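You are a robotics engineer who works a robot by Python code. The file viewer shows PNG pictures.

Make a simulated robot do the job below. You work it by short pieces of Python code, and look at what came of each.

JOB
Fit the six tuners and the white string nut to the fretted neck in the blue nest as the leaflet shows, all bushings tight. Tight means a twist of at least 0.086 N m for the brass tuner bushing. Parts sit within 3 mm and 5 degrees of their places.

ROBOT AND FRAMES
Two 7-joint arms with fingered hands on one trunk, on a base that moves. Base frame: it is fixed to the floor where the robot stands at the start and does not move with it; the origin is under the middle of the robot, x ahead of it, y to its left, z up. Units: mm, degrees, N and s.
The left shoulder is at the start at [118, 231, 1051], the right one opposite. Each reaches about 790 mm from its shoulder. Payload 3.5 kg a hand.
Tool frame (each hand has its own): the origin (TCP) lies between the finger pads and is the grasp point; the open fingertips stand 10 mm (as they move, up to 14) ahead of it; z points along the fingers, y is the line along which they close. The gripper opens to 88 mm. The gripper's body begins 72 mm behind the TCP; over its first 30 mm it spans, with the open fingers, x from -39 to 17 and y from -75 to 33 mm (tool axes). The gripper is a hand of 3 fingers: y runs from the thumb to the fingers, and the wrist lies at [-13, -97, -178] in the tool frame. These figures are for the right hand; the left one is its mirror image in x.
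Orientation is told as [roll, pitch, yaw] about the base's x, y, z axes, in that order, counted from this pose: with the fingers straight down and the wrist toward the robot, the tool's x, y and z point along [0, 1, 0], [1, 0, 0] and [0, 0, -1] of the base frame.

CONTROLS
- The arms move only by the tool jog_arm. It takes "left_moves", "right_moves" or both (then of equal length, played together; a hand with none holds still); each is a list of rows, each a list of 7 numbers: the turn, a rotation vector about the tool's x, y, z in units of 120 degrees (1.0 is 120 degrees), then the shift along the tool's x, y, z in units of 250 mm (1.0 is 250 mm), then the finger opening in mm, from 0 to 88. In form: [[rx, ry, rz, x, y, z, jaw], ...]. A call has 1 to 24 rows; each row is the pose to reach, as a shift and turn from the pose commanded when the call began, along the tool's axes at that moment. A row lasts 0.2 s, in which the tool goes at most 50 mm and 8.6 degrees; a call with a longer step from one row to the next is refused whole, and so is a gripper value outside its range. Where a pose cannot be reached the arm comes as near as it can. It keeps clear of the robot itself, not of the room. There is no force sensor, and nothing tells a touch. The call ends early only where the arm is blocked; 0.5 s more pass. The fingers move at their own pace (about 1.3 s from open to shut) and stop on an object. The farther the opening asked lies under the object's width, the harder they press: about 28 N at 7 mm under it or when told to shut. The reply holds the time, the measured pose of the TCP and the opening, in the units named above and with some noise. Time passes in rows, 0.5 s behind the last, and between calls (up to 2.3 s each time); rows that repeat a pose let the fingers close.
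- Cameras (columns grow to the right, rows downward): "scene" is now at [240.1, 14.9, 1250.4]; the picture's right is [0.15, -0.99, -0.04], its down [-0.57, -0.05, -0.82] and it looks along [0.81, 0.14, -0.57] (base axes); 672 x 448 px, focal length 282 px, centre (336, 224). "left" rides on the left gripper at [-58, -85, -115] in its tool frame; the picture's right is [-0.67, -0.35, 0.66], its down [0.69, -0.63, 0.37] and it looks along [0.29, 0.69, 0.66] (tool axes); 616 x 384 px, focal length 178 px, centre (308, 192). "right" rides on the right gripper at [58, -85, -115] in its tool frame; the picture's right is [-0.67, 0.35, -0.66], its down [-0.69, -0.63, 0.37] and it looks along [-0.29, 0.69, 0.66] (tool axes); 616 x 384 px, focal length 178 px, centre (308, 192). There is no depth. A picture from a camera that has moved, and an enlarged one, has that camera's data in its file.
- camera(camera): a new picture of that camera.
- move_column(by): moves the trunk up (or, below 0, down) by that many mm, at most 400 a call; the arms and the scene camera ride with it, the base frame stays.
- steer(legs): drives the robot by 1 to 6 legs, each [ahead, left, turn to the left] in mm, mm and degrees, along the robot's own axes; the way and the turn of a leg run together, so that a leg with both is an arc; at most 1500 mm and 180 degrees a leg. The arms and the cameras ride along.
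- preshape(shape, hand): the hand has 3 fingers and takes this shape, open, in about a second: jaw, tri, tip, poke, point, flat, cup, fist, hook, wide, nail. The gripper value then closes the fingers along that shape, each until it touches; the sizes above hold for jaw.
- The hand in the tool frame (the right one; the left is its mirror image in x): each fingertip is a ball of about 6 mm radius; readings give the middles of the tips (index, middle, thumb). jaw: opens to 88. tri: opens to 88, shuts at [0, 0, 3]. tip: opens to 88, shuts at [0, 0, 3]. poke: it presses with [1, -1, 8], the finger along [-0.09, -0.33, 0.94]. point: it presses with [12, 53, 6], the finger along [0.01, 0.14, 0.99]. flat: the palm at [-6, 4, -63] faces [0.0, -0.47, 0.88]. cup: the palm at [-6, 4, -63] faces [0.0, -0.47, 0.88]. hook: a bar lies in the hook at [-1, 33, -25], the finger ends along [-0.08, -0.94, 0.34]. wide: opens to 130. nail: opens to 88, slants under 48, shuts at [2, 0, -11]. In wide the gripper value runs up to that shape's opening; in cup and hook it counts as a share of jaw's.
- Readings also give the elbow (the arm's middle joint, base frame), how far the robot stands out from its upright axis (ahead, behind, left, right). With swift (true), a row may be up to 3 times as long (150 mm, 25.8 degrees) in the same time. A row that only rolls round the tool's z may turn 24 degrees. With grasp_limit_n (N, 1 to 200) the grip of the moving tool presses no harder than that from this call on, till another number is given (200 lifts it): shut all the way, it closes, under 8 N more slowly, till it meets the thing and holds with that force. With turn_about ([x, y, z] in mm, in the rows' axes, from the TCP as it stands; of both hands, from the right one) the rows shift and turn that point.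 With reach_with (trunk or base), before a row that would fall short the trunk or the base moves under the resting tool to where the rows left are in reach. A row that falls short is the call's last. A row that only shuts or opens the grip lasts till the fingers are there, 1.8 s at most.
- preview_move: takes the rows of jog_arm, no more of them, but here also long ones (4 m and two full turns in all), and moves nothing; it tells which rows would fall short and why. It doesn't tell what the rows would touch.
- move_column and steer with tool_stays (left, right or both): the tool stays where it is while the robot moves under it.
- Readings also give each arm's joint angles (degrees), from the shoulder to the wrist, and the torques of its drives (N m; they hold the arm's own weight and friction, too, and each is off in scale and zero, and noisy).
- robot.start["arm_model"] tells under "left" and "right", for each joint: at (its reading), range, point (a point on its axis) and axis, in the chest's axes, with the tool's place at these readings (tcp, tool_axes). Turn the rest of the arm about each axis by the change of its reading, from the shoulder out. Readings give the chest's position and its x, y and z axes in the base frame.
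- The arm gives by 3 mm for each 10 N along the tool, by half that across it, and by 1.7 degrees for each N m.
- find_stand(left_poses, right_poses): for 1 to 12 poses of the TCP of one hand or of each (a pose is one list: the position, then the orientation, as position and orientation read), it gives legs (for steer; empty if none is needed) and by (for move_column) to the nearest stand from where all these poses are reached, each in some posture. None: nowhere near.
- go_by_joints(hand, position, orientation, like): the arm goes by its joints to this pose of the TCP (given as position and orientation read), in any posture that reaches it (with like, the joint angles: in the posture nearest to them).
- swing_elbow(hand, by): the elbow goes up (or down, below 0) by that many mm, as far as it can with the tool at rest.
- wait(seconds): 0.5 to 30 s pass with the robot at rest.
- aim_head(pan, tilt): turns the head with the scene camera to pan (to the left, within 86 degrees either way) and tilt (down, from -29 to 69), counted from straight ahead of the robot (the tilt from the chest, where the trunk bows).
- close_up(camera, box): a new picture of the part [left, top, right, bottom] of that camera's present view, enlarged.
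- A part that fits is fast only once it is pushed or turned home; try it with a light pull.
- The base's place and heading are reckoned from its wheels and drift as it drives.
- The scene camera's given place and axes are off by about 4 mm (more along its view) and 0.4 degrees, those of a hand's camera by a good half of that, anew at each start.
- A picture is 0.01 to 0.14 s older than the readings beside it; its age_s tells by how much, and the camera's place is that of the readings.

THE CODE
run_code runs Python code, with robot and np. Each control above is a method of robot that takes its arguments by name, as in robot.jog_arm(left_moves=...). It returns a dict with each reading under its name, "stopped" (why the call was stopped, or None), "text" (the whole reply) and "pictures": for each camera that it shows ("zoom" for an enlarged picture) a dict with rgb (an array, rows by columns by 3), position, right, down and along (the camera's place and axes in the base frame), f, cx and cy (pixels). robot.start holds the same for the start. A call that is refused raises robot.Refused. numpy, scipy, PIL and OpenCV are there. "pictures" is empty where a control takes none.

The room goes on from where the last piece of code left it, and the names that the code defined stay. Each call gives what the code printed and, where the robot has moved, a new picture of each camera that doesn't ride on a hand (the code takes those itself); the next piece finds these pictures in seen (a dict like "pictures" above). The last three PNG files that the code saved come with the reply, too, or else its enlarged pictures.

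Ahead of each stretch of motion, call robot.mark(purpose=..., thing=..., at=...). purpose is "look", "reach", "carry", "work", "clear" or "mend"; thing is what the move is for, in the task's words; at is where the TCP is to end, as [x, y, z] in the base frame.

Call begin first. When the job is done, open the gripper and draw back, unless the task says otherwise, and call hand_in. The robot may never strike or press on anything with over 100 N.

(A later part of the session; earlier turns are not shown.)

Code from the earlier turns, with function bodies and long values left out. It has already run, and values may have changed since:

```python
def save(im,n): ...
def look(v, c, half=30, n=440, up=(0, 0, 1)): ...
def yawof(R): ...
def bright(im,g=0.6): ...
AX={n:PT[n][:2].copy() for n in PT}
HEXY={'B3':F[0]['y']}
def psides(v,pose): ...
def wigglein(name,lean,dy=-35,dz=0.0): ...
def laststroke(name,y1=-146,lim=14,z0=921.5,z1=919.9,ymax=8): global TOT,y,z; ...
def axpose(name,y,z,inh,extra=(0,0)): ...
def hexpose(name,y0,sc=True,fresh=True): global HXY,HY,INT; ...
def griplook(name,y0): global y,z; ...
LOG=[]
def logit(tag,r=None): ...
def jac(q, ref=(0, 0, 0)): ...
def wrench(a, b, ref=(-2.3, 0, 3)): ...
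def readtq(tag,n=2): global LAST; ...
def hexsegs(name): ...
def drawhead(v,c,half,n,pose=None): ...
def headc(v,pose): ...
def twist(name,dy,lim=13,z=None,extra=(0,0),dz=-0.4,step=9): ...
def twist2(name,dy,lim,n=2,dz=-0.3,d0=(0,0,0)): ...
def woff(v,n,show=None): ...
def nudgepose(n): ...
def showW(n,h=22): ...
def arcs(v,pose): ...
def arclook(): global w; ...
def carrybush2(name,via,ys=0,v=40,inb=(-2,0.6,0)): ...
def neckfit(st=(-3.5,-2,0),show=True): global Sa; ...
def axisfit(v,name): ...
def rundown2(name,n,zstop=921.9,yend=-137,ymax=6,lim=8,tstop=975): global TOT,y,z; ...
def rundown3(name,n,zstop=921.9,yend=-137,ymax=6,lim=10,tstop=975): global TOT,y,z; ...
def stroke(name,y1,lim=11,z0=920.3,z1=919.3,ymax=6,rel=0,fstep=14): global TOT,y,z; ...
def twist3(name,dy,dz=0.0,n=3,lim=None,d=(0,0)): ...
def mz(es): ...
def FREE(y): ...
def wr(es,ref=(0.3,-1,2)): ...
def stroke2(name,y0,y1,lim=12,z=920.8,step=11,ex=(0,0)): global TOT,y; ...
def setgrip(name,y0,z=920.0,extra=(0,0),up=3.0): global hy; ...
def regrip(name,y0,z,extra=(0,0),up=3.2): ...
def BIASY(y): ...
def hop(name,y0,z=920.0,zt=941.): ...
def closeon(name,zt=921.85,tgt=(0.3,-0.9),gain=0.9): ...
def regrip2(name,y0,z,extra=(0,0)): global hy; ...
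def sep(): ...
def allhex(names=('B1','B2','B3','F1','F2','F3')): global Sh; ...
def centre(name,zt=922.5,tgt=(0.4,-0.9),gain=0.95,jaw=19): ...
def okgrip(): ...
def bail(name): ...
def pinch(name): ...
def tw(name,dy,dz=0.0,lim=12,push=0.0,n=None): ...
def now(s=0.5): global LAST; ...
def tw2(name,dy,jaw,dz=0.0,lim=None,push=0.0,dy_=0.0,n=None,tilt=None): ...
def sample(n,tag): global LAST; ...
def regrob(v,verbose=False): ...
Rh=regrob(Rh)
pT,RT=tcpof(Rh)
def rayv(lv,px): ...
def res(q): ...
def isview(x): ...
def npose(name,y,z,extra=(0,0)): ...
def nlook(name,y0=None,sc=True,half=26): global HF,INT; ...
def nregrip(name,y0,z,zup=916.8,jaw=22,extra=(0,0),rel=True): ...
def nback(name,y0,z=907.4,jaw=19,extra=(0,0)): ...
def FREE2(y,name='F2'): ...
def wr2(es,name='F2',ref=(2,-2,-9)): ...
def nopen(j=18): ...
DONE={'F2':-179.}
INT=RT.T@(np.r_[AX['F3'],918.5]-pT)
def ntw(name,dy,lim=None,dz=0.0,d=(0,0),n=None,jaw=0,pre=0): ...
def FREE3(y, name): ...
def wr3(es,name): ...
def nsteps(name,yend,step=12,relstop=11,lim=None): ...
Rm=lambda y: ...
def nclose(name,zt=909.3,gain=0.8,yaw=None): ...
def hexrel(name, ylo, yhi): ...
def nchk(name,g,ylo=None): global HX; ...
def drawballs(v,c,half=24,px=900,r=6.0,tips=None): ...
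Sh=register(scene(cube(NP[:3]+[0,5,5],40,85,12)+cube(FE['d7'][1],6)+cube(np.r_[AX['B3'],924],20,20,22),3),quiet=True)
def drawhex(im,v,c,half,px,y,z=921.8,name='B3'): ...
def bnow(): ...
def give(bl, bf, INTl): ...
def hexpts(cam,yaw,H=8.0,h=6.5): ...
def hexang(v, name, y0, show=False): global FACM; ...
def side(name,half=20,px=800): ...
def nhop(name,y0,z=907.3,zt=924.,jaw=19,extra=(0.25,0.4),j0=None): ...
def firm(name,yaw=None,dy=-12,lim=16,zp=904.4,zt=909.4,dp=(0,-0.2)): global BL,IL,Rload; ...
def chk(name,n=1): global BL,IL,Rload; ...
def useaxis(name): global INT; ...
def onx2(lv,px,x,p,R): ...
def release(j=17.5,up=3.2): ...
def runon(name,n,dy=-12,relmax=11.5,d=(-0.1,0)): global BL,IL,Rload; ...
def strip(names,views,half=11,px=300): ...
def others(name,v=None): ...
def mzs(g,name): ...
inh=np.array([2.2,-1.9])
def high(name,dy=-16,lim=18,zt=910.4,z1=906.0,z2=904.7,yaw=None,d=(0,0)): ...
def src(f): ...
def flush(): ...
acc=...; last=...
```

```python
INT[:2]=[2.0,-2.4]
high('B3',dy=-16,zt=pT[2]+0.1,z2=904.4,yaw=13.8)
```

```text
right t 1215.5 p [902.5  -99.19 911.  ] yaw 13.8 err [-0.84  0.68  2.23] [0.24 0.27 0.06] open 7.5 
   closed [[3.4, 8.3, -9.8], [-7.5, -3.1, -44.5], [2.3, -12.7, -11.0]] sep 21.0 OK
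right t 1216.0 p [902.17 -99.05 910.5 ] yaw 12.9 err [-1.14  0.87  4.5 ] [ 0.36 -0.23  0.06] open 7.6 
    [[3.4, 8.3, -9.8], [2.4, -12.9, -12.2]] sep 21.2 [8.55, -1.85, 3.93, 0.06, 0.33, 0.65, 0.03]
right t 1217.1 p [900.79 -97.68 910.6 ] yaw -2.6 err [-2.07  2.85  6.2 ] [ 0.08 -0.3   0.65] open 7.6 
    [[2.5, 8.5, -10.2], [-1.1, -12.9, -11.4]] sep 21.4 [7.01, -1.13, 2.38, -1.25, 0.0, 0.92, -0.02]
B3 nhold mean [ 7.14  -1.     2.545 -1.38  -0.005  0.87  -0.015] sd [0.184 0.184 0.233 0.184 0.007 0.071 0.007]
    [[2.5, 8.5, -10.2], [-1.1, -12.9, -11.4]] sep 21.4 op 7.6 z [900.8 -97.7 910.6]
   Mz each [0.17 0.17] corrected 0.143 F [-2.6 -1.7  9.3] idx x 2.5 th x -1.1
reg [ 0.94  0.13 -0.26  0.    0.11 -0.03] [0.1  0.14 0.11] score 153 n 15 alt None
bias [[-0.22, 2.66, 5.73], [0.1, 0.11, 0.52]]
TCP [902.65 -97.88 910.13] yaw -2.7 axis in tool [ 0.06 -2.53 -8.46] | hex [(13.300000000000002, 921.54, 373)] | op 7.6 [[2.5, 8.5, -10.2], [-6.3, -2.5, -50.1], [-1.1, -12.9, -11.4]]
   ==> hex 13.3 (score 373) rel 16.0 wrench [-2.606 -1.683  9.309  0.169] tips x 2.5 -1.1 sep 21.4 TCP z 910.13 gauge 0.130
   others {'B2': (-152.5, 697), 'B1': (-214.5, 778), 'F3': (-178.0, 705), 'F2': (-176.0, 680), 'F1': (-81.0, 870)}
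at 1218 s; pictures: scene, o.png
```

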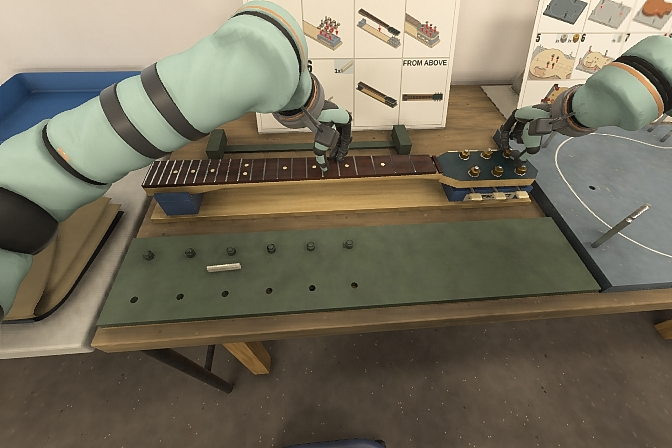

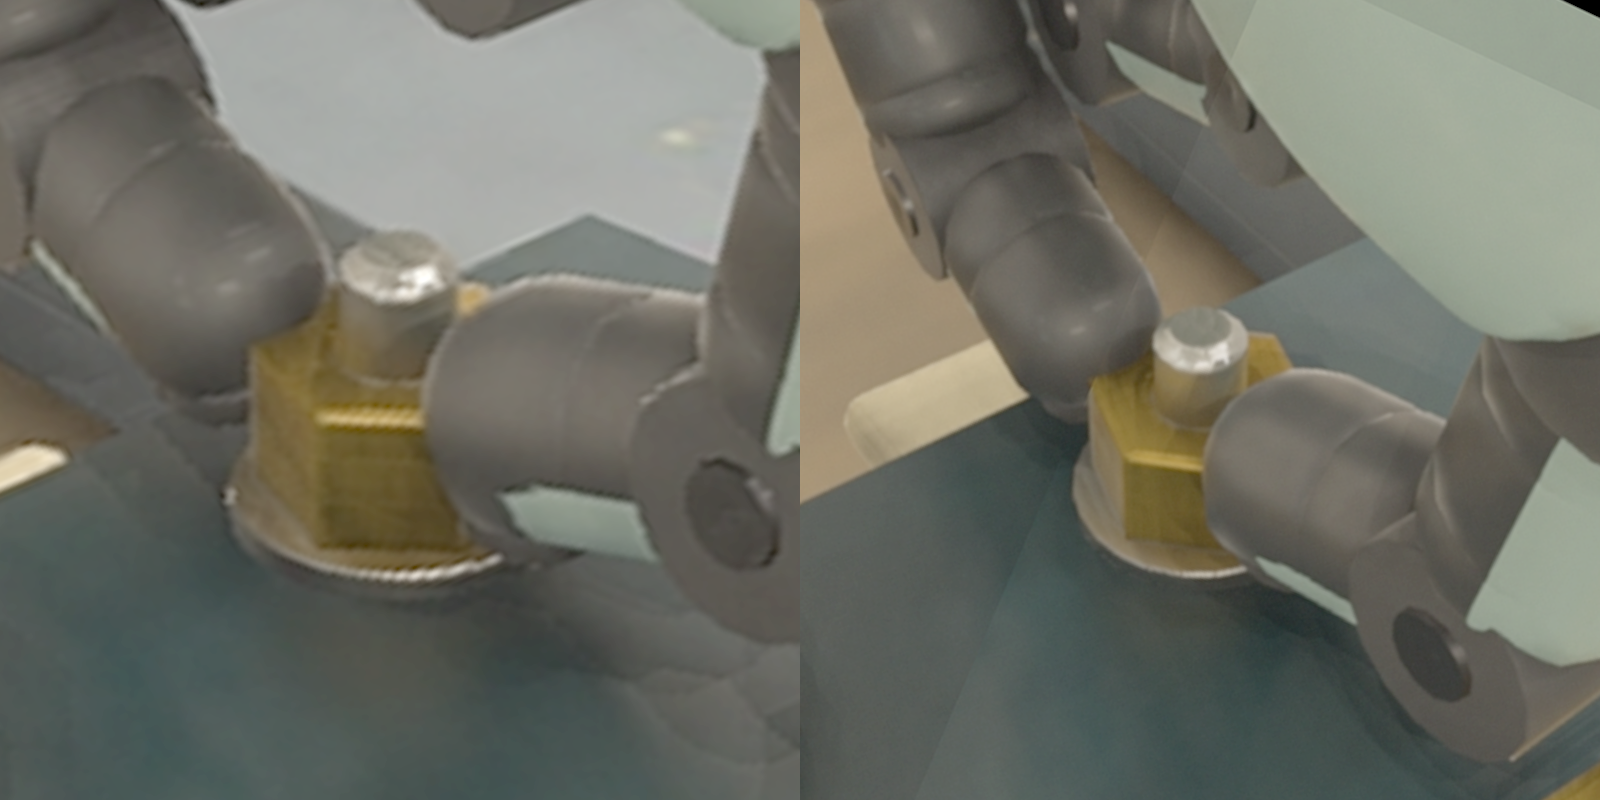

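```python
ntw('B3',-6,n=1,d=(-0.3,0))
chk('B3',1);others('B3')
```

```text
right t 1218.1 p [900.65 -97.51 910.7 ] yaw -8.5 err [-1.99  3.46  6.3 ] [ 0.04 -0.41  0.75] open 7.6 
    [[4.6, 9.4, -10.3], [-2.5, -12.6, -11.9]] sep 22.0 [6.81, -0.91, 1.97, -0.66, 0.38, 1.32, 0.06]
B3 nhold mean [ 6.68  -0.695  1.865 -0.785  0.385  1.31   0.03 ] sd [0.184 0.304 0.148 0.177 0.007 0.014 0.042]
    [[4.6, 9.4, -10.3], [-2.5, -12.6, -11.9]] sep 22.0 op 7.6 z [900.7 -97.5 910.7]
   Mz each [0.33 0.27] corrected 0.263 F [-3.5 -4.6  9.3] idx x 4.6 th x -2.5
reg [ 1.65 -0.29 -0.98 -0.04  0.1   0.02] [0.1  0.14 0.12] score 141 n 15 alt None
bias [[-0.04, 3.05, 5.66], [-0.0, -0.32, 0.77]]
TCP [902.61 -97.91 910.06] yaw -8.4 axis in tool [-0.18 -2.42 -8.54] | hex [(11.800000000000002, 921.6, 351)] | op 7.6 [[4.6, 9.4, -10.3], [-6.3, -2.5, -50.1], [-2.5, -12.6, -11.9]]
   ==> hex 11.8 (score 353) rel 20.2 wrench [-3.527 -4.571  9.266  0.298] tips x 4.6 -2.5 sep 22.0 TCP z 910.06 gauge 0.191
   others {'B2': (-152.5, 723), 'B1': (-215.5, 785), 'F3': (-178.0, 717), 'F2': (-178.0, 696), 'F1': (-81.5, 859)}
at 1219 s; pictures: scene, o.png
```

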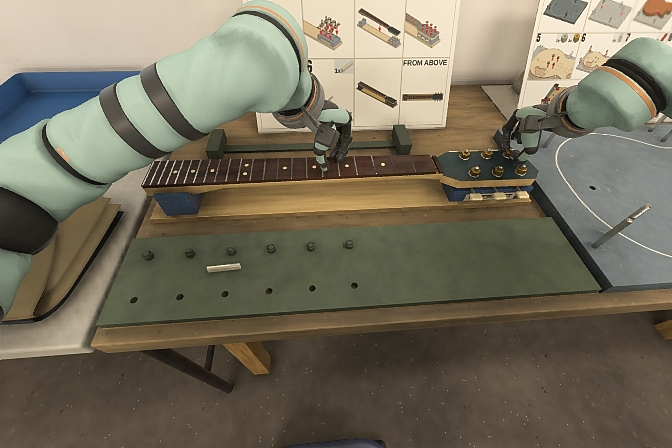

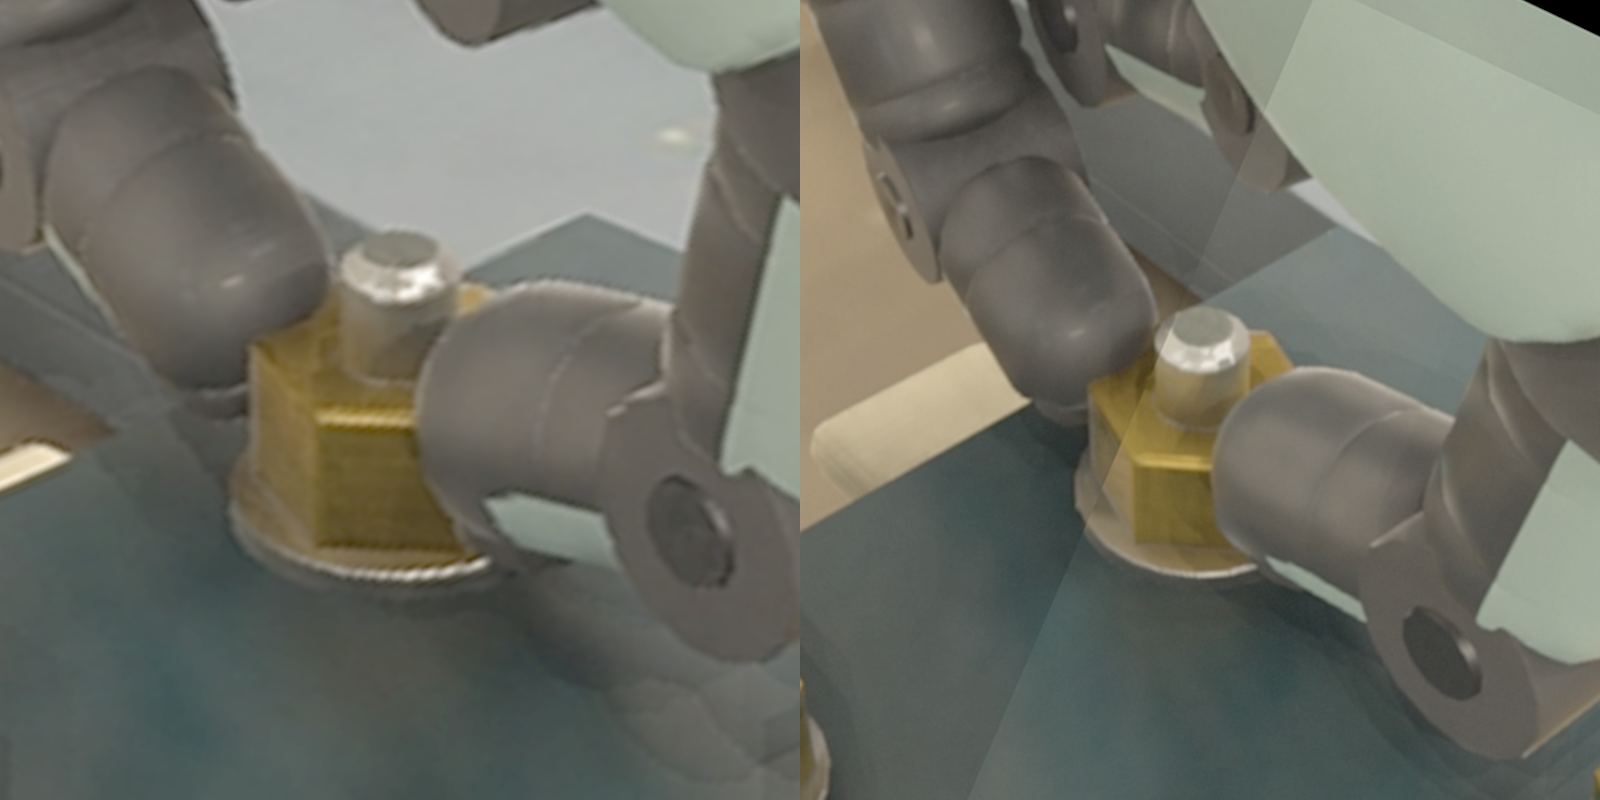

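```python
release(17.0,4.4)
HEXY['B3']=-107.;hexsegs('B3');DONE['B3']=-107.;HEXY['F1']=-81.5;hexsegs('F1');HEXY['F2']=-177.5;hexsegs('F2');HEXY['B1']=-215.3;hexsegs('B1')
nhop('F3',4.5,z=908.7,jaw=17.5,extra=(0.2,0),j0=17.0)
useaxis('F3');others('F3',Sh)
```

```text
right t 1220.3 p [ 900.42 -100.5   909.4 ] yaw -9.2 err [-2.23  0.46  0.6 ] [ 0.1  -0.02 -0.05] open 17.2 
right t 1221.9 p [ 856.07 -100.25  910.8 ] yaw 4.5 err [-2.68 -0.22  2.1 ] [0.18 0.22 0.06] open 17.2 
[10.47, -2.46, 7.09, -1.84, -0.09, -0.29, -0.03] [134.5, 98.7, -123.3, 114.3, -114.4, 49.5, -148.8]
reg [ 1.72  0.52  0.14 -0.03  0.12  0.02] [0.08 0.18 0.17] score 147 n 13 alt (79, array([ 2. ,  0.8, -1. ]))
bias [[-1.18, 0.59, 1.52], [0.15, 0.34, 0.08]]
TCP [857.57 -99.43 910.22] yaw 4.6 axis in tool [ 1.89 -1.38 -8.32] | hex [(-178.5, 921.8, 531), (-174.0, 921.97, 624)] | op 17.2 [[2.4, 14.8, -10.3], [-7.1, -3.0, -38.7], [1.1, -14.3, -11.3]]
[array([856.34, -98.28]), array([856.43, -97.74])]
axis [856.43 -97.74] in tool [ 1.81 -0.76 -8.3 ]
   others {'B3': (-105.5, 529), 'B2': (-152.0, 761), 'B1': (-214.8, 784), 'F2': (-176.0, 740), 'F1': (-81.5, 905)}
at 1222 s; pictures: scene, o.png
```

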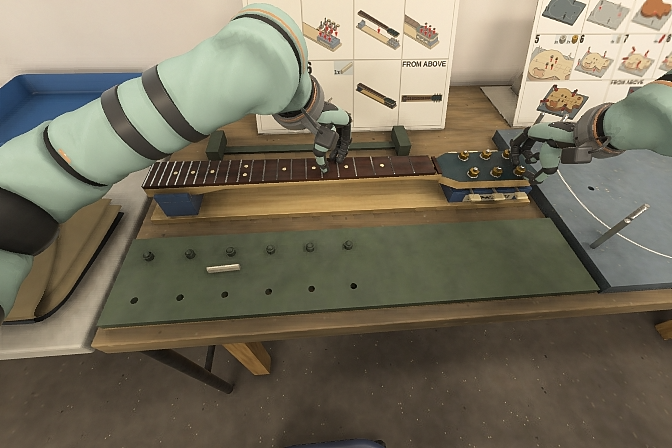

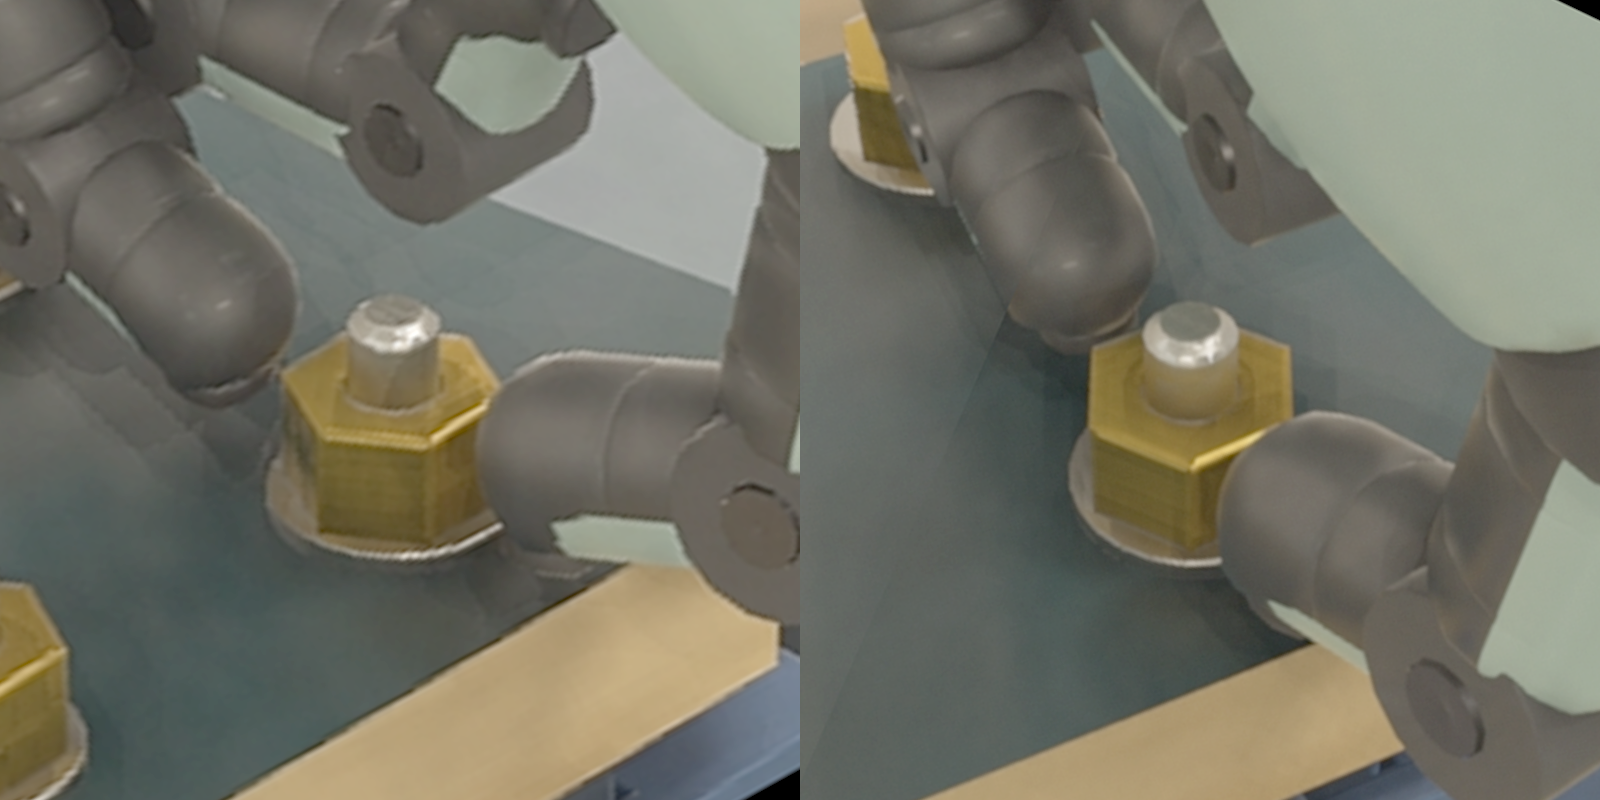

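```python
INT[:2]=inh+[-0.4,0.1]
high('F3',dy=-20,zt=pT[2],z2=904.3)
```

```text
right t 1223.3 p [856.96 -99.57 910.5 ] yaw 4.6 err [-1.89  0.77  1.8 ] [0.19 0.12 0.16] open 8.7 
   closed [[2.7, 8.9, -10.5], [-7.2, -2.8, -44.7], [2.2, -13.7, -12.3]] sep 22.6 OK
right t 1223.9 p [857.84 -99.91 910.5 ] yaw 3.5 err [-0.99  0.47  4.5 ] [0.3  0.02 0.06] open 9.2 
    [[3.5, 8.9, -10.6], [2.2, -13.7, -12.3]] sep 22.6 [6.52, -3.01, 4.57, 0.18, 0.17, 0.1, 0.04]
right t 1225.0 p [858.21 -98.62 908.9 ] yaw -16.2 err [-0.05  2.23  4.6 ] [ 0.07 -0.12  0.35] open 9.1 
    [[3.5, 8.9, -10.6], [-0.8, -12.8, -12.4]] sep 21.7 [5.55, -1.43, 1.99, -0.01, 0.56, 1.08, 0.04]
F3 nhold mean [ 5.495 -1.505  2.09  -0.145  0.585  1.075  0.04 ] sd [0.078 0.106 0.141 0.191 0.035 0.007 0.   ]
    [[3.5, 8.9, -10.6], [-0.8, -12.8, -12.4]] sep 21.7 op 9.1 z [858.2 -98.6 908.9]
   Mz each [0.28 0.27] corrected 0.246 F [-2.8 -3.6  9.5] idx x 3.5 th x -0.8
reg [ 0.46 -0.07  1.11 -0.13  0.11  0.09] [0.08 0.16 0.15] score 157 n 15 alt None
bias [[0.61, 2.33, 5.9], [-0.07, -0.01, 0.44]]
TCP [858.86 -98.52 910.2 ] yaw -16.1 axis in tool [-0.07 -2.88 -8.4 ] | hex [(-2.5, 921.4, 364)] | op 9.1 [[3.5, 8.9, -10.6], [-7.1, -0.7, -49.9], [-0.8, -12.8, -12.4]]
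   ==> hex -2.5 (score 364) rel 13.6 wrench [-2.823 -3.621  9.521  0.275] tips x 3.5 -0.8 sep 21.7 TCP z 910.20 gauge 0.120
   others {'B3': (-105.5, 834), 'B2': (-150.0, 765), 'B1': (-213.3, 805), 'F2': (-176.0, 740), 'F1': (-81.0, 926)}
at 1225 s; pictures: scene, o.png
```

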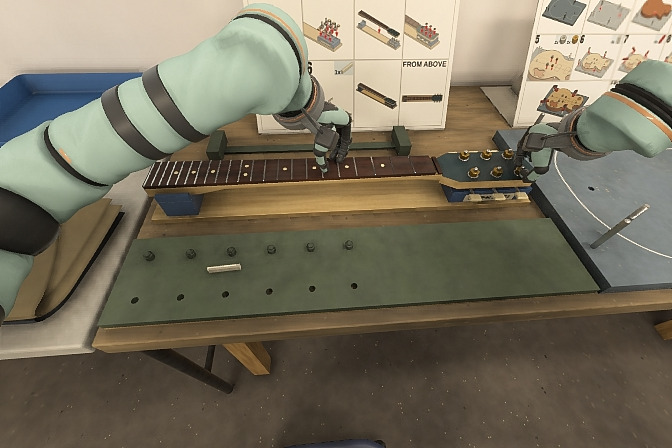

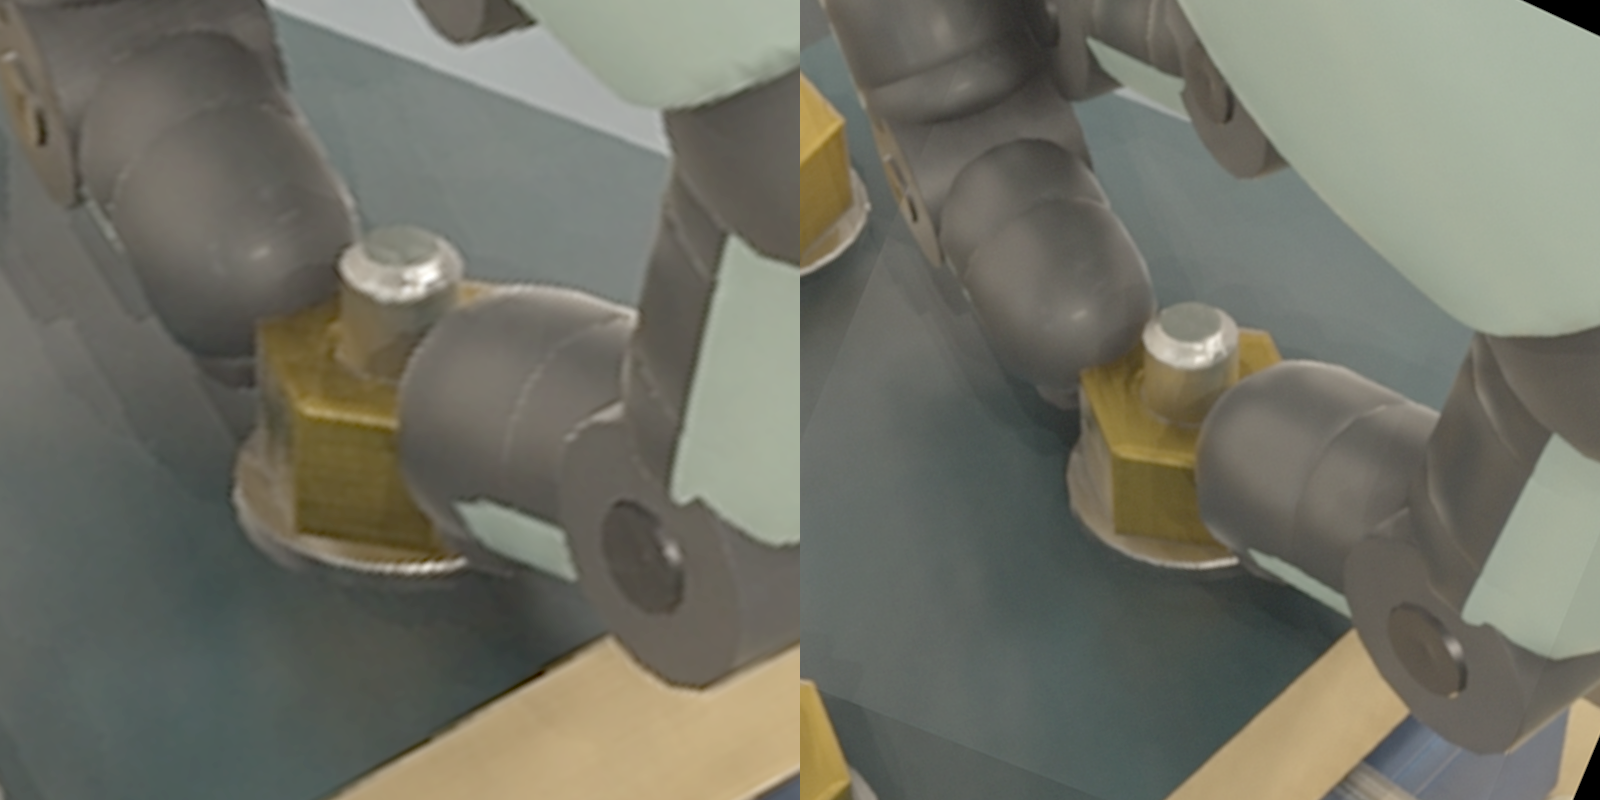

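```python
ntw('F3',-8,n=1,d=(-0.3,0))
chk('F3',1);others('F3')
```

```text
right t 1226.0 p [858.17 -98.42 908.9 ] yaw -24.0 err [0.32 2.79 4.6 ] [ 0.06 -0.36  0.46] open 9.2 
    [[3.5, 8.9, -10.6], [-1.9, -12.9, -11.6]] sep 21.8 [4.22, -1.53, 0.82, -0.11, 0.95, 1.58, -0.02]
F3 nhold mean [ 4.015 -1.155  0.715 -0.315  0.92   1.57  -0.025] sd [0.29  0.53  0.148 0.29  0.042 0.014 0.007]
    [[3.5, 8.9, -10.6], [-1.9, -12.9, -11.6]] sep 21.8 op 9.1 z [858.2 -98.4 909. ]
   Mz each [0.33 0.31] corrected 0.262 F [-5.9 -3.7 11.9] idx x 3.5 th x -1.9
reg [ 0.79 -0.11  0.72 -0.03  0.09 -0.1 ] [0.09 0.14 0.14] score 162 n 14 alt (94, array([0.1, 0.2, 1. ]))
bias [[0.78, 2.71, 5.53], [0.03, -0.27, 0.35]]
TCP [858.63 -98.49 909.83] yaw -24.2 axis in tool [-0.41 -2.56 -8.78] | hex [(-7.0000000000000036, 921.46, 344)] | op 9.1 [[3.5, 8.9, -10.6], [-7.1, -0.7, -49.9], [-1.9, -12.9, -11.6]]
   ==> hex -7.5 (score 343) rel 16.7 wrench [-5.88  -3.726 11.866  0.321] tips x 3.5 -1.9 sep 21.8 TCP z 909.83 gauge 0.183
   others {'B3': (-105.5, 785), 'B2': (-151.5, 784), 'B1': (-214.8, 782), 'F2': (-176.0, 746), 'F1': (-81.0, 899)}
at 1227 s; pictures: scene, o.png
```

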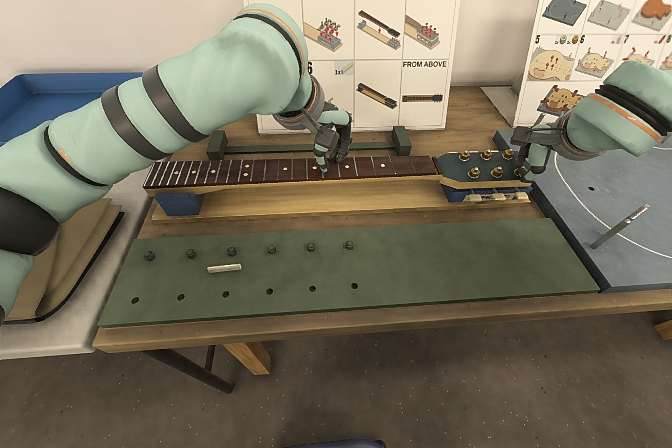

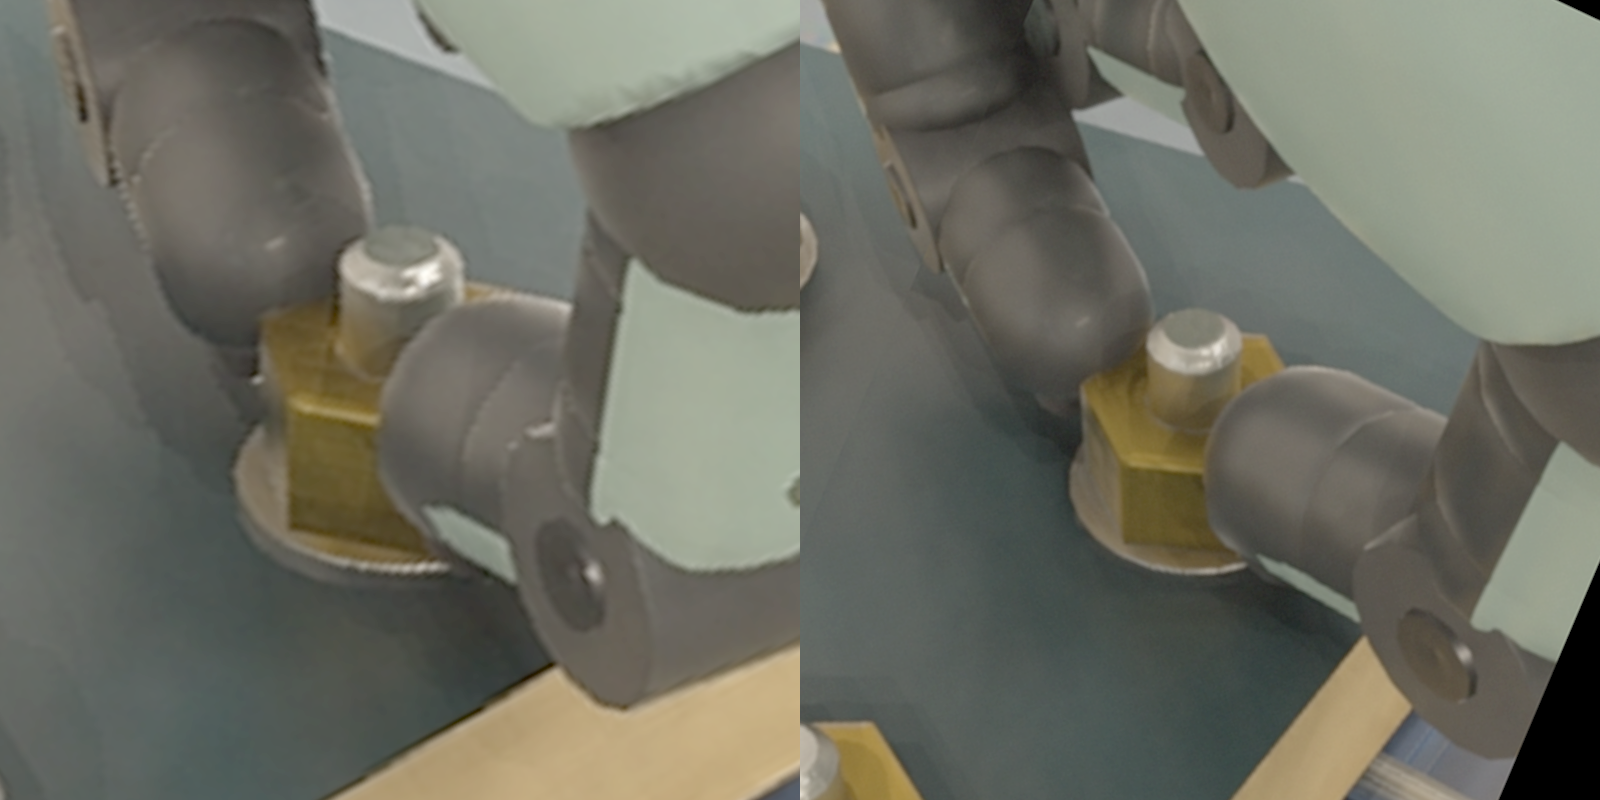

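```python
release(17.5,4.4)
HEXY['F3']=-186.;hexsegs('F3');DONE['F3']=-186.;HEXY['F1']=-81.;hexsegs('F1');HEXY['F2']=-176.5;hexsegs('F2');HEXY['B3']=-105.5;hexsegs('B3');HEXY['B2']=-151.5;hexsegs('B2')
nhop('F1',-18,z=908.9,jaw=17.5,extra=(0.5,-0.3),j0=17.5)
useaxis('F1');others('F1',Sh)
```

```text
right t 1228.2 p [ 856.19 -102.46  909.1 ] yaw -24.6 err [-1.65 -1.26  0.4 ] [ 0.05 -0.13 -0.15] open 18.5 
right t 1229.9 p [857.67 -19.3  911.  ] yaw -18.1 err [-0.68  1.71  2.1 ] [ 0.06  0.19 -0.05] open 18.6 
[11.89, -0.15, 6.01, -1.86, -0.39, -0.25, 0.04] [133.1, 82.5, -117.2, 120.9, -135.1, 74.4, -109.9]
reg [ 0.26 -0.8  -0.13 -0.12  0.05  0.04] [0.14 0.16 0.2 ] score 95 n 15 alt None
bias [[-0.16, 0.74, 0.99], [-0.06, 0.24, -0.01]]
TCP [858.19 -20.27 909.89] yaw -18.0 axis in tool [ 1.52 -2.8  -8.7 ] | hex [(-82.5, 921.84, 345), (-80.5, 921.97, 568)] | op 18.6 [[1.7, 15.1, -10.6], [-6.4, -3.9, -38.9], [1.6, -15.9, -10.5]]
[array([856.08, -18.06]), array([855.93, -18.12])]
axis [855.93 -18.12] in tool [ 1.32 -2.55 -8.69]
   others {'B3': (-107.5, 141), 'B2': (-184.5, 0), 'B1': (-214.3, 752), 'F3': (-183.5, 922), 'F2': (-176.0, 568)}
at 1230 s; pictures: scene, o.png
```

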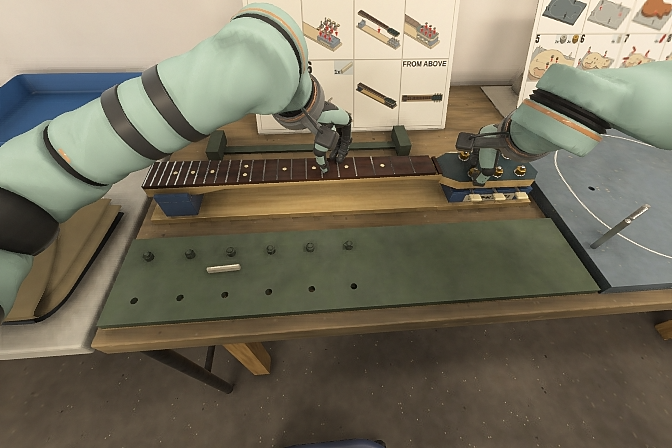

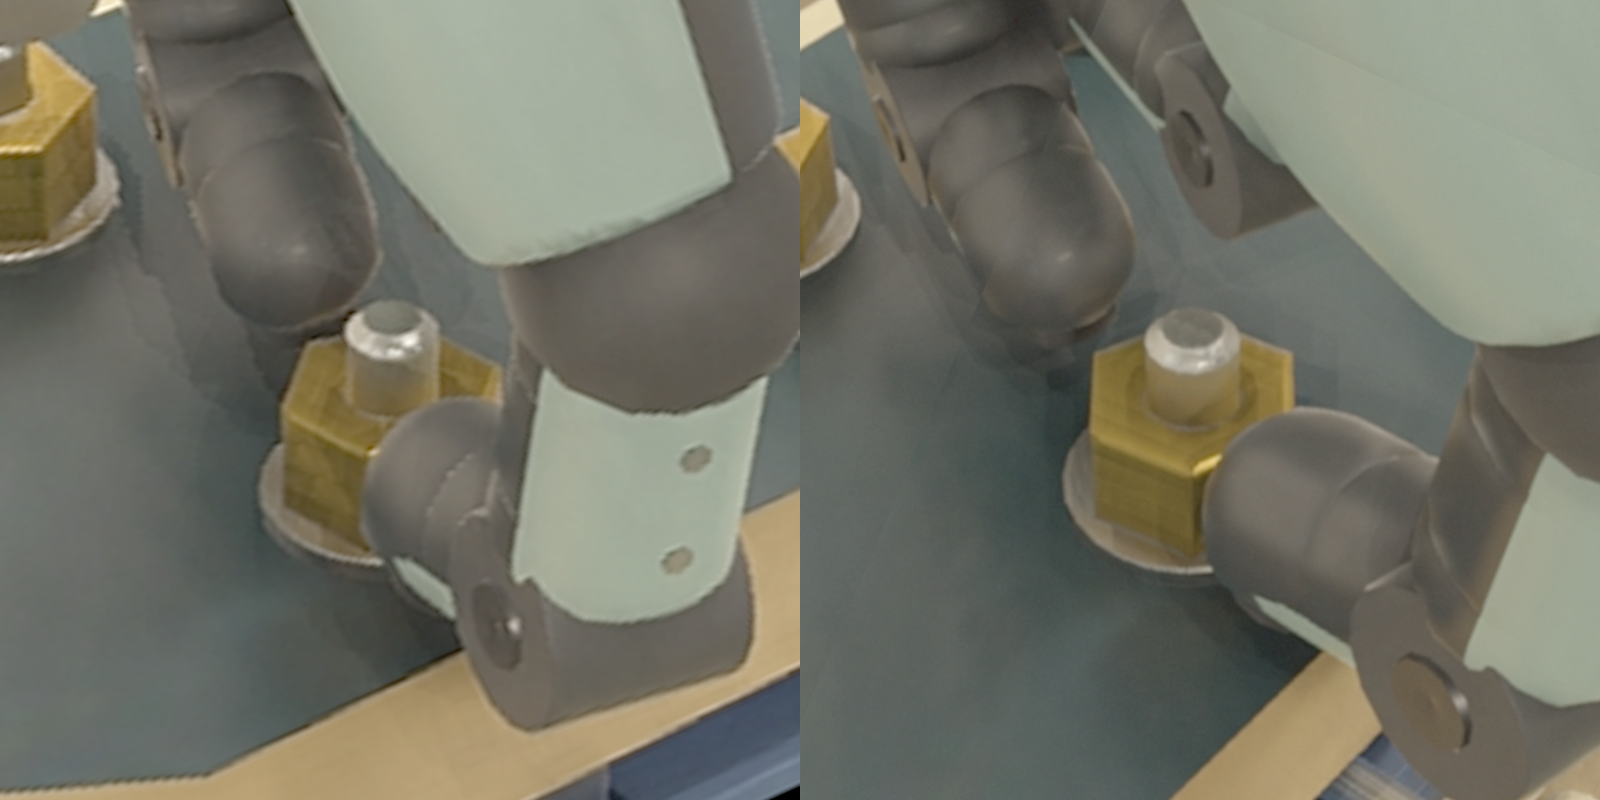

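```python
HEXY['F3']=-183.5;hexsegs('F3');DONE['F3']=-183.5
INT[:2]=[1.3,-2.3]
high('F1',dy=-20,zt=pT[2],z2=904.4)
```

```text
right t 1231.4 p [856.09 -20.62 911.3 ] yaw -18.1 err [-1.74  0.97  2.41] [ 0.06  0.19 -0.05] open 8.9 
   closed [[3.0, 9.4, -10.8], [-6.8, -3.1, -43.5], [2.0, -13.2, -12.0]] sep 22.6 OK
right t 1232.1 p [856.25 -19.88 909.6 ] yaw -18.8 err [-1.54  1.73  3.6 ] [0.29 0.22 0.16] open 9.7 
    [[3.0, 9.4, -10.8], [2.0, -13.2, -12.0]] sep 22.6 [9.63, -1.83, 4.75, -0.38, 0.24, -0.24, 0.03]
right t 1233.3 p [856.05 -18.29 910.5 ] yaw -38.4 err [-0.97  3.38  6.1 ] [ 0.03 -0.28  0.66] open 6.6 
    [[3.3, 7.6, -12.1], [-0.3, -9.9, -13.3]] sep 17.5 [6.3, -1.42, 1.29, 1.89, 1.89, 0.93, -0.14]
F1 nhold mean [ 6.34  -1.165  1.255  2.135  1.94   1.05  -0.175] sd [0.057 0.361 0.049 0.346 0.071 0.17  0.049]
    [[3.3, 7.6, -12.1], [-0.3, -9.9, -13.3]] sep 17.5 op 6.6 z [855.9 -18.3 910.5]
   Mz each [0.17 0.14] corrected 0.105 F [-5.4 -6.7 11.9] idx x 3.3 th x -0.3
reg [ 0.46 -0.68 -0.28 -0.01  0.   -0.02] [0.17 0.18 0.23] score 68 n 14 alt (58, array([-0.2,  0.2,  0.4]))
bias [[0.31, 2.53, 6.0], [-0.05, -0.22, 0.64]]
TCP [857.33 -19.13 910.4 ] yaw -38.4 axis in tool [ 0.04 -1.72 -8.17] | hex [(-25.0, 921.5, 208)] | op 6.6 [[3.3, 7.6, -12.1], [-6.9, -2.1, -48.9], [-0.3, -9.9, -13.3]]
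   ==> hex -25.5 (score 205) rel 12.9 wrench [-5.451 -6.648 11.929  0.16 ] tips x 3.3 -0.3 sep 17.5 TCP z 910.40 gauge 0.117
   others {'B3': (-109.5, 27), 'B2': (-184.5, 0), 'B1': (-213.8, 772), 'F3': (-183.5, 917), 'F2': (-175.0, 879)}
at 1234 s; pictures: scene, o.png
```

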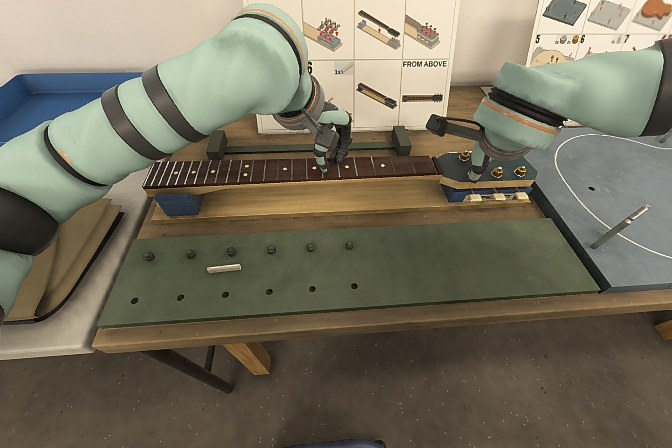

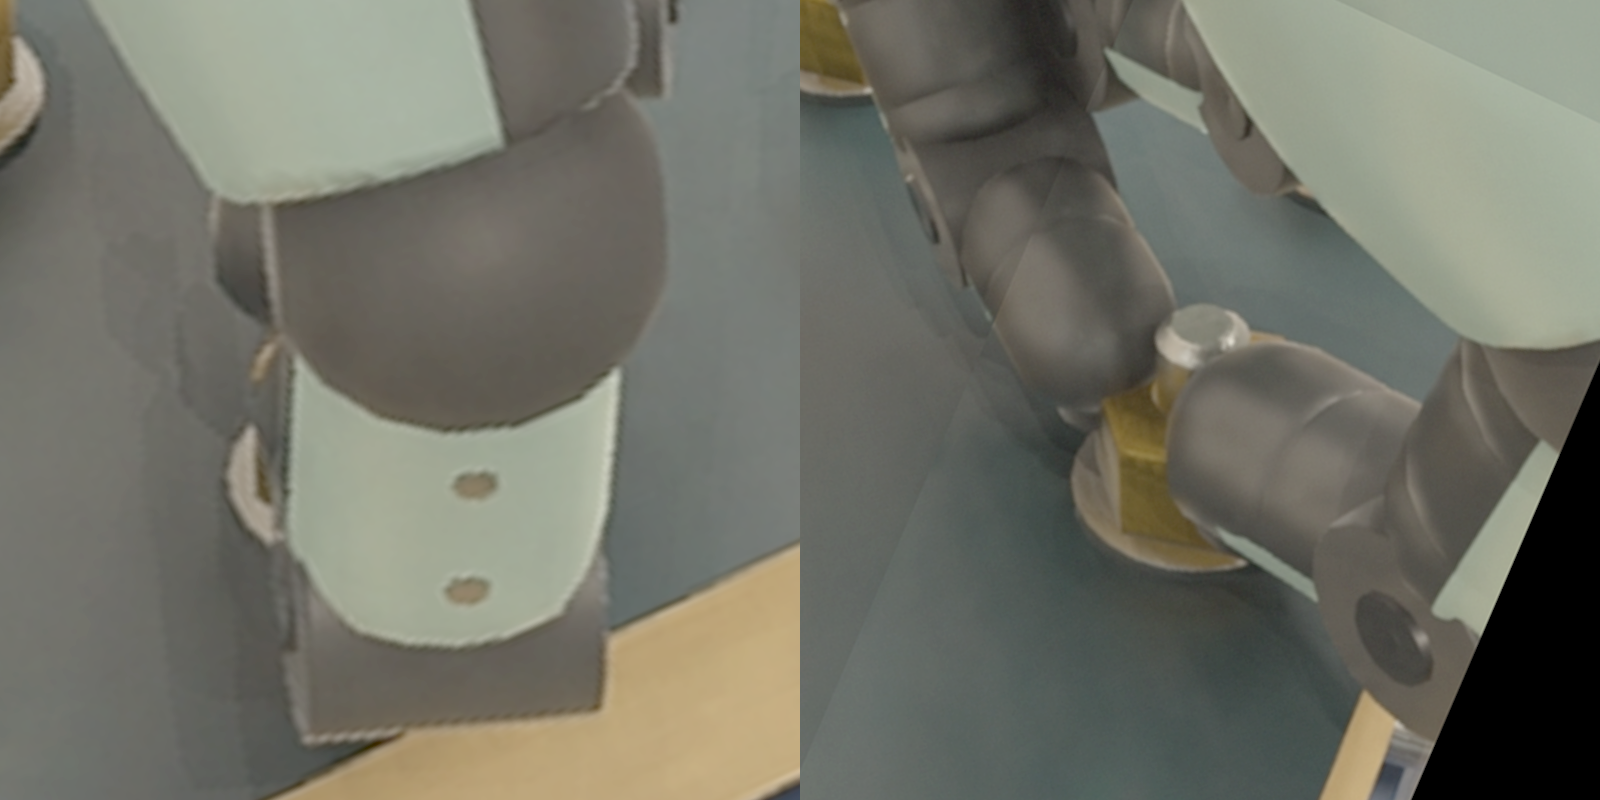

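```python
release(17.5,3.8)
nback('F1',-20,z=908.4,jaw=17.5,extra=(0.8,-0.6))
nlook('F1',-22);useaxis('F1');others('F1',Sh)
```

```text
right t 1235.3 p [854.53 -21.53 909.5 ] yaw -38.8 err [-2.49  0.13  1.3 ] [-0.06 -0.08  0.25] open 18.1 
right t 1236.4 p [856.39 -19.54 908.3 ] yaw -20.1 err [-2.19  1.78 -0.1 ] [ 0.22  0.03 -0.04] open 18.3 
[12.65, -0.25, 6.27, -2.13, -0.32, -0.17, 0.04]
reg [ 1.08 -1.02  0.38 -0.04 -0.    0.09] [0.14 0.16 0.2 ] score 85 n 11 alt (19, array([ 0.4, -2.1, -0.3]))
bias [[-0.09, 0.45, 0.73], [0.18, 0.02, 0.05]]
TCP [858.49 -20.88 909.13] yaw -20.0 axis in tool [ 1.94 -3.3  -9.48] | hex [(-27.0, 921.83, 317), (-25.5, 921.93, 577)] | op 18.3 [[2.2, 15.9, -11.2], [-8.3, -4.4, -40.3], [2.3, -16.3, -11.4]]
axis [855.76 -18.  ] in tool [ 1.8  -3.24 -9.48]
   others {'B3': (-133.0, 62), 'B2': (-184.5, 0), 'B1': (-215.8, 581), 'F3': (-183.5, 912), 'F2': (-175.5, 638)}
at 1236 s; pictures: scene, o.png
```

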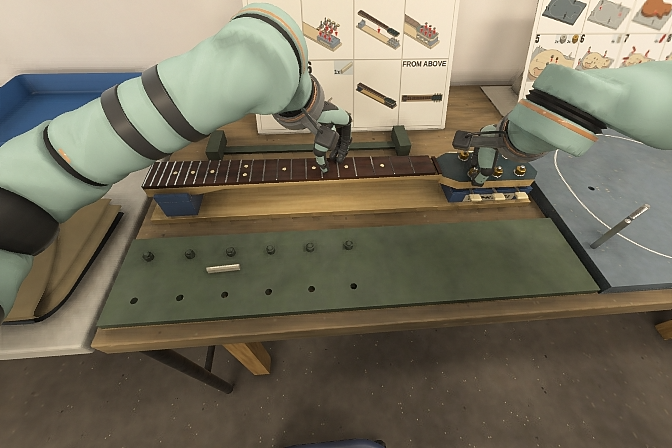

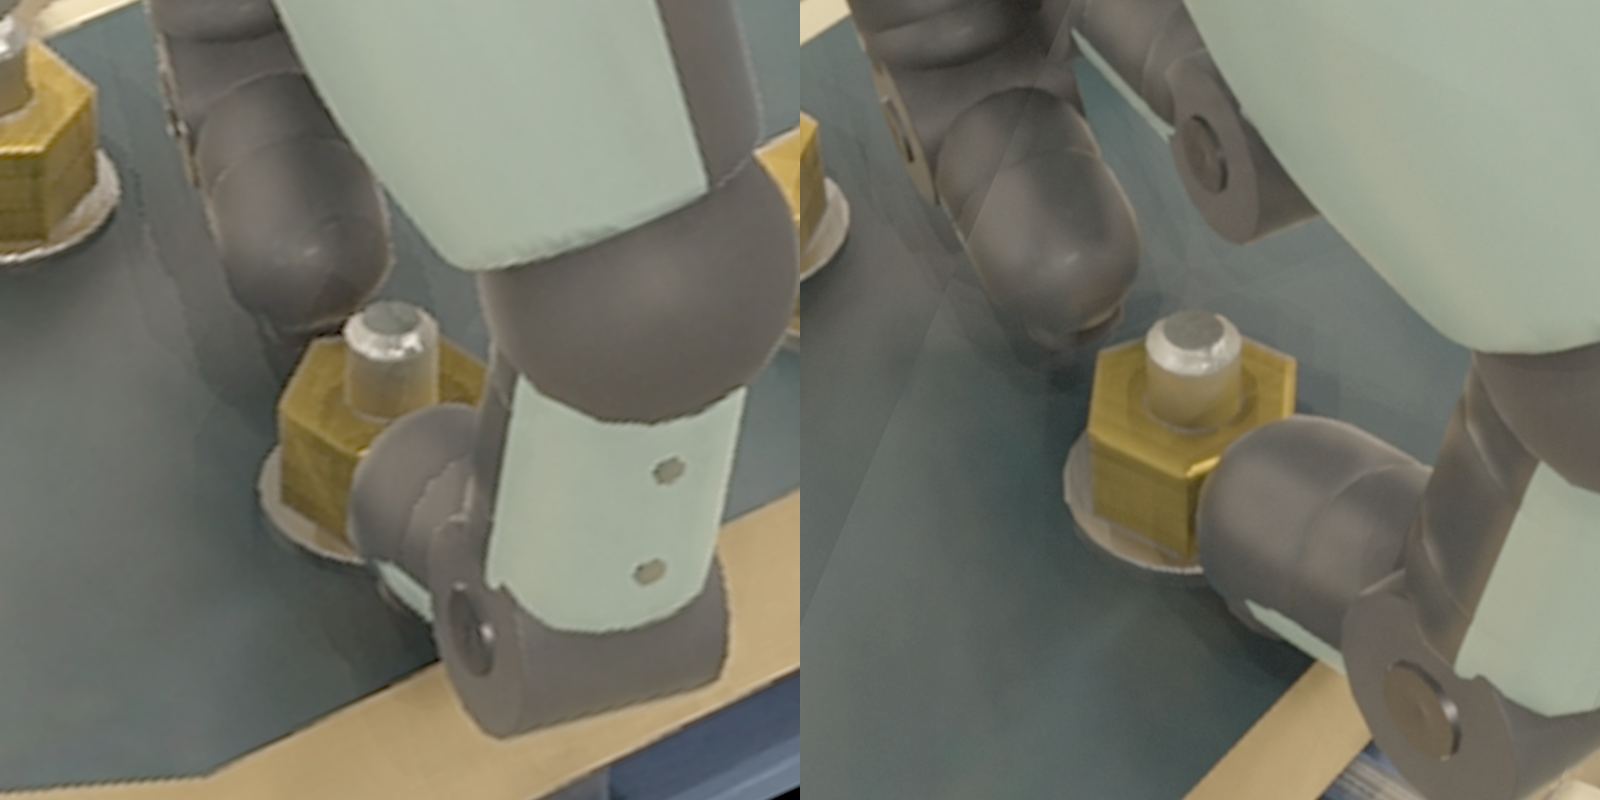

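```python
HEXY['F1']=-86.;hexsegs('F1')
INT[:2]=[1.6,-2.4]
high('F1',dy=-18,zt=pT[2]+0.3,z2=904.5,yaw=-23.5)
```

```text
right t 1237.8 p [856.14 -20.92 909.5 ] yaw -23.5 err [-1.77  0.76  0.87] [ 0.39  0.16 -0.04] open 8.0 
   closed [[2.9, 7.9, -10.0], [-9.0, -2.8, -44.3], [2.2, -13.3, -12.4]] sep 21.2 OK
right t 1238.5 p [856.62 -21.84 908.3 ] yaw -24.4 err [-1.25 -0.16  2.3 ] [0.17 0.14 0.05] open 8.3 
    [[2.9, 7.9, -10.0], [1.1, -12.9, -11.8]] sep 20.8 [8.92, -0.52, 4.8, -0.44, 0.31, -0.2, -0.04]
right t 1239.8 p [855.42 -20.85 904.9 ] yaw -41.9 err [-1.76  0.81  0.4 ] [0.28 0.16 0.65] open 6.4 
    [[4.3, 3.6, -13.1], [1.8, -9.7, -13.7]] sep 13.3 [14.25, 0.42, 5.95, -2.49, -0.47, -0.09, 0.07]
F1 nhold mean [13.335  0.565  5.445 -2.505 -0.27   0.115 -0.045] sd [1.294 0.205 0.714 0.021 0.283 0.29  0.163]
    [[3.1, 7.0, -11.2], [1.5, -12.2, -12.1]] sep 19.2 op 6.6 z [855.9 -20.6 906.7]
   Mz each [ 0.04 -0.11] corrected -0.053 F [-1.8  0.4 -0.5] idx x 3.7 th x 1.6
reg [-0.34 -0.32  0.42 -0.05 -0.02 -0.03] [0.16 0.15 0.21] score 77 n 15 alt None
bias [[-1.01, 0.9, 2.26], [0.24, -0.15, 0.03]]
TCP [856.16 -20.76 906.76] yaw -42.5 axis in tool [  1.93  -1.87 -11.8 ] | hex [(-33.5, 921.53, 355)] | op 6.6 [[3.1, 7.0, -11.2], [-6.7, -2.5, -49.4], [1.5, -12.2, -12.1]]
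   ==> hex -33.5 (score 355) rel 9.0 wrench [-1.79   0.413 -0.463 -0.035] tips x 3.1 1.5 sep 19.2 TCP z 906.76 gauge 0.023
   others {'B3': (-122.0, 42), 'B2': (-122.0, 53), 'B1': (-213.8, 798), 'F3': (-183.0, 895), 'F2': (-175.0, 870)}
at 1240 s; pictures: scene, o.png
```

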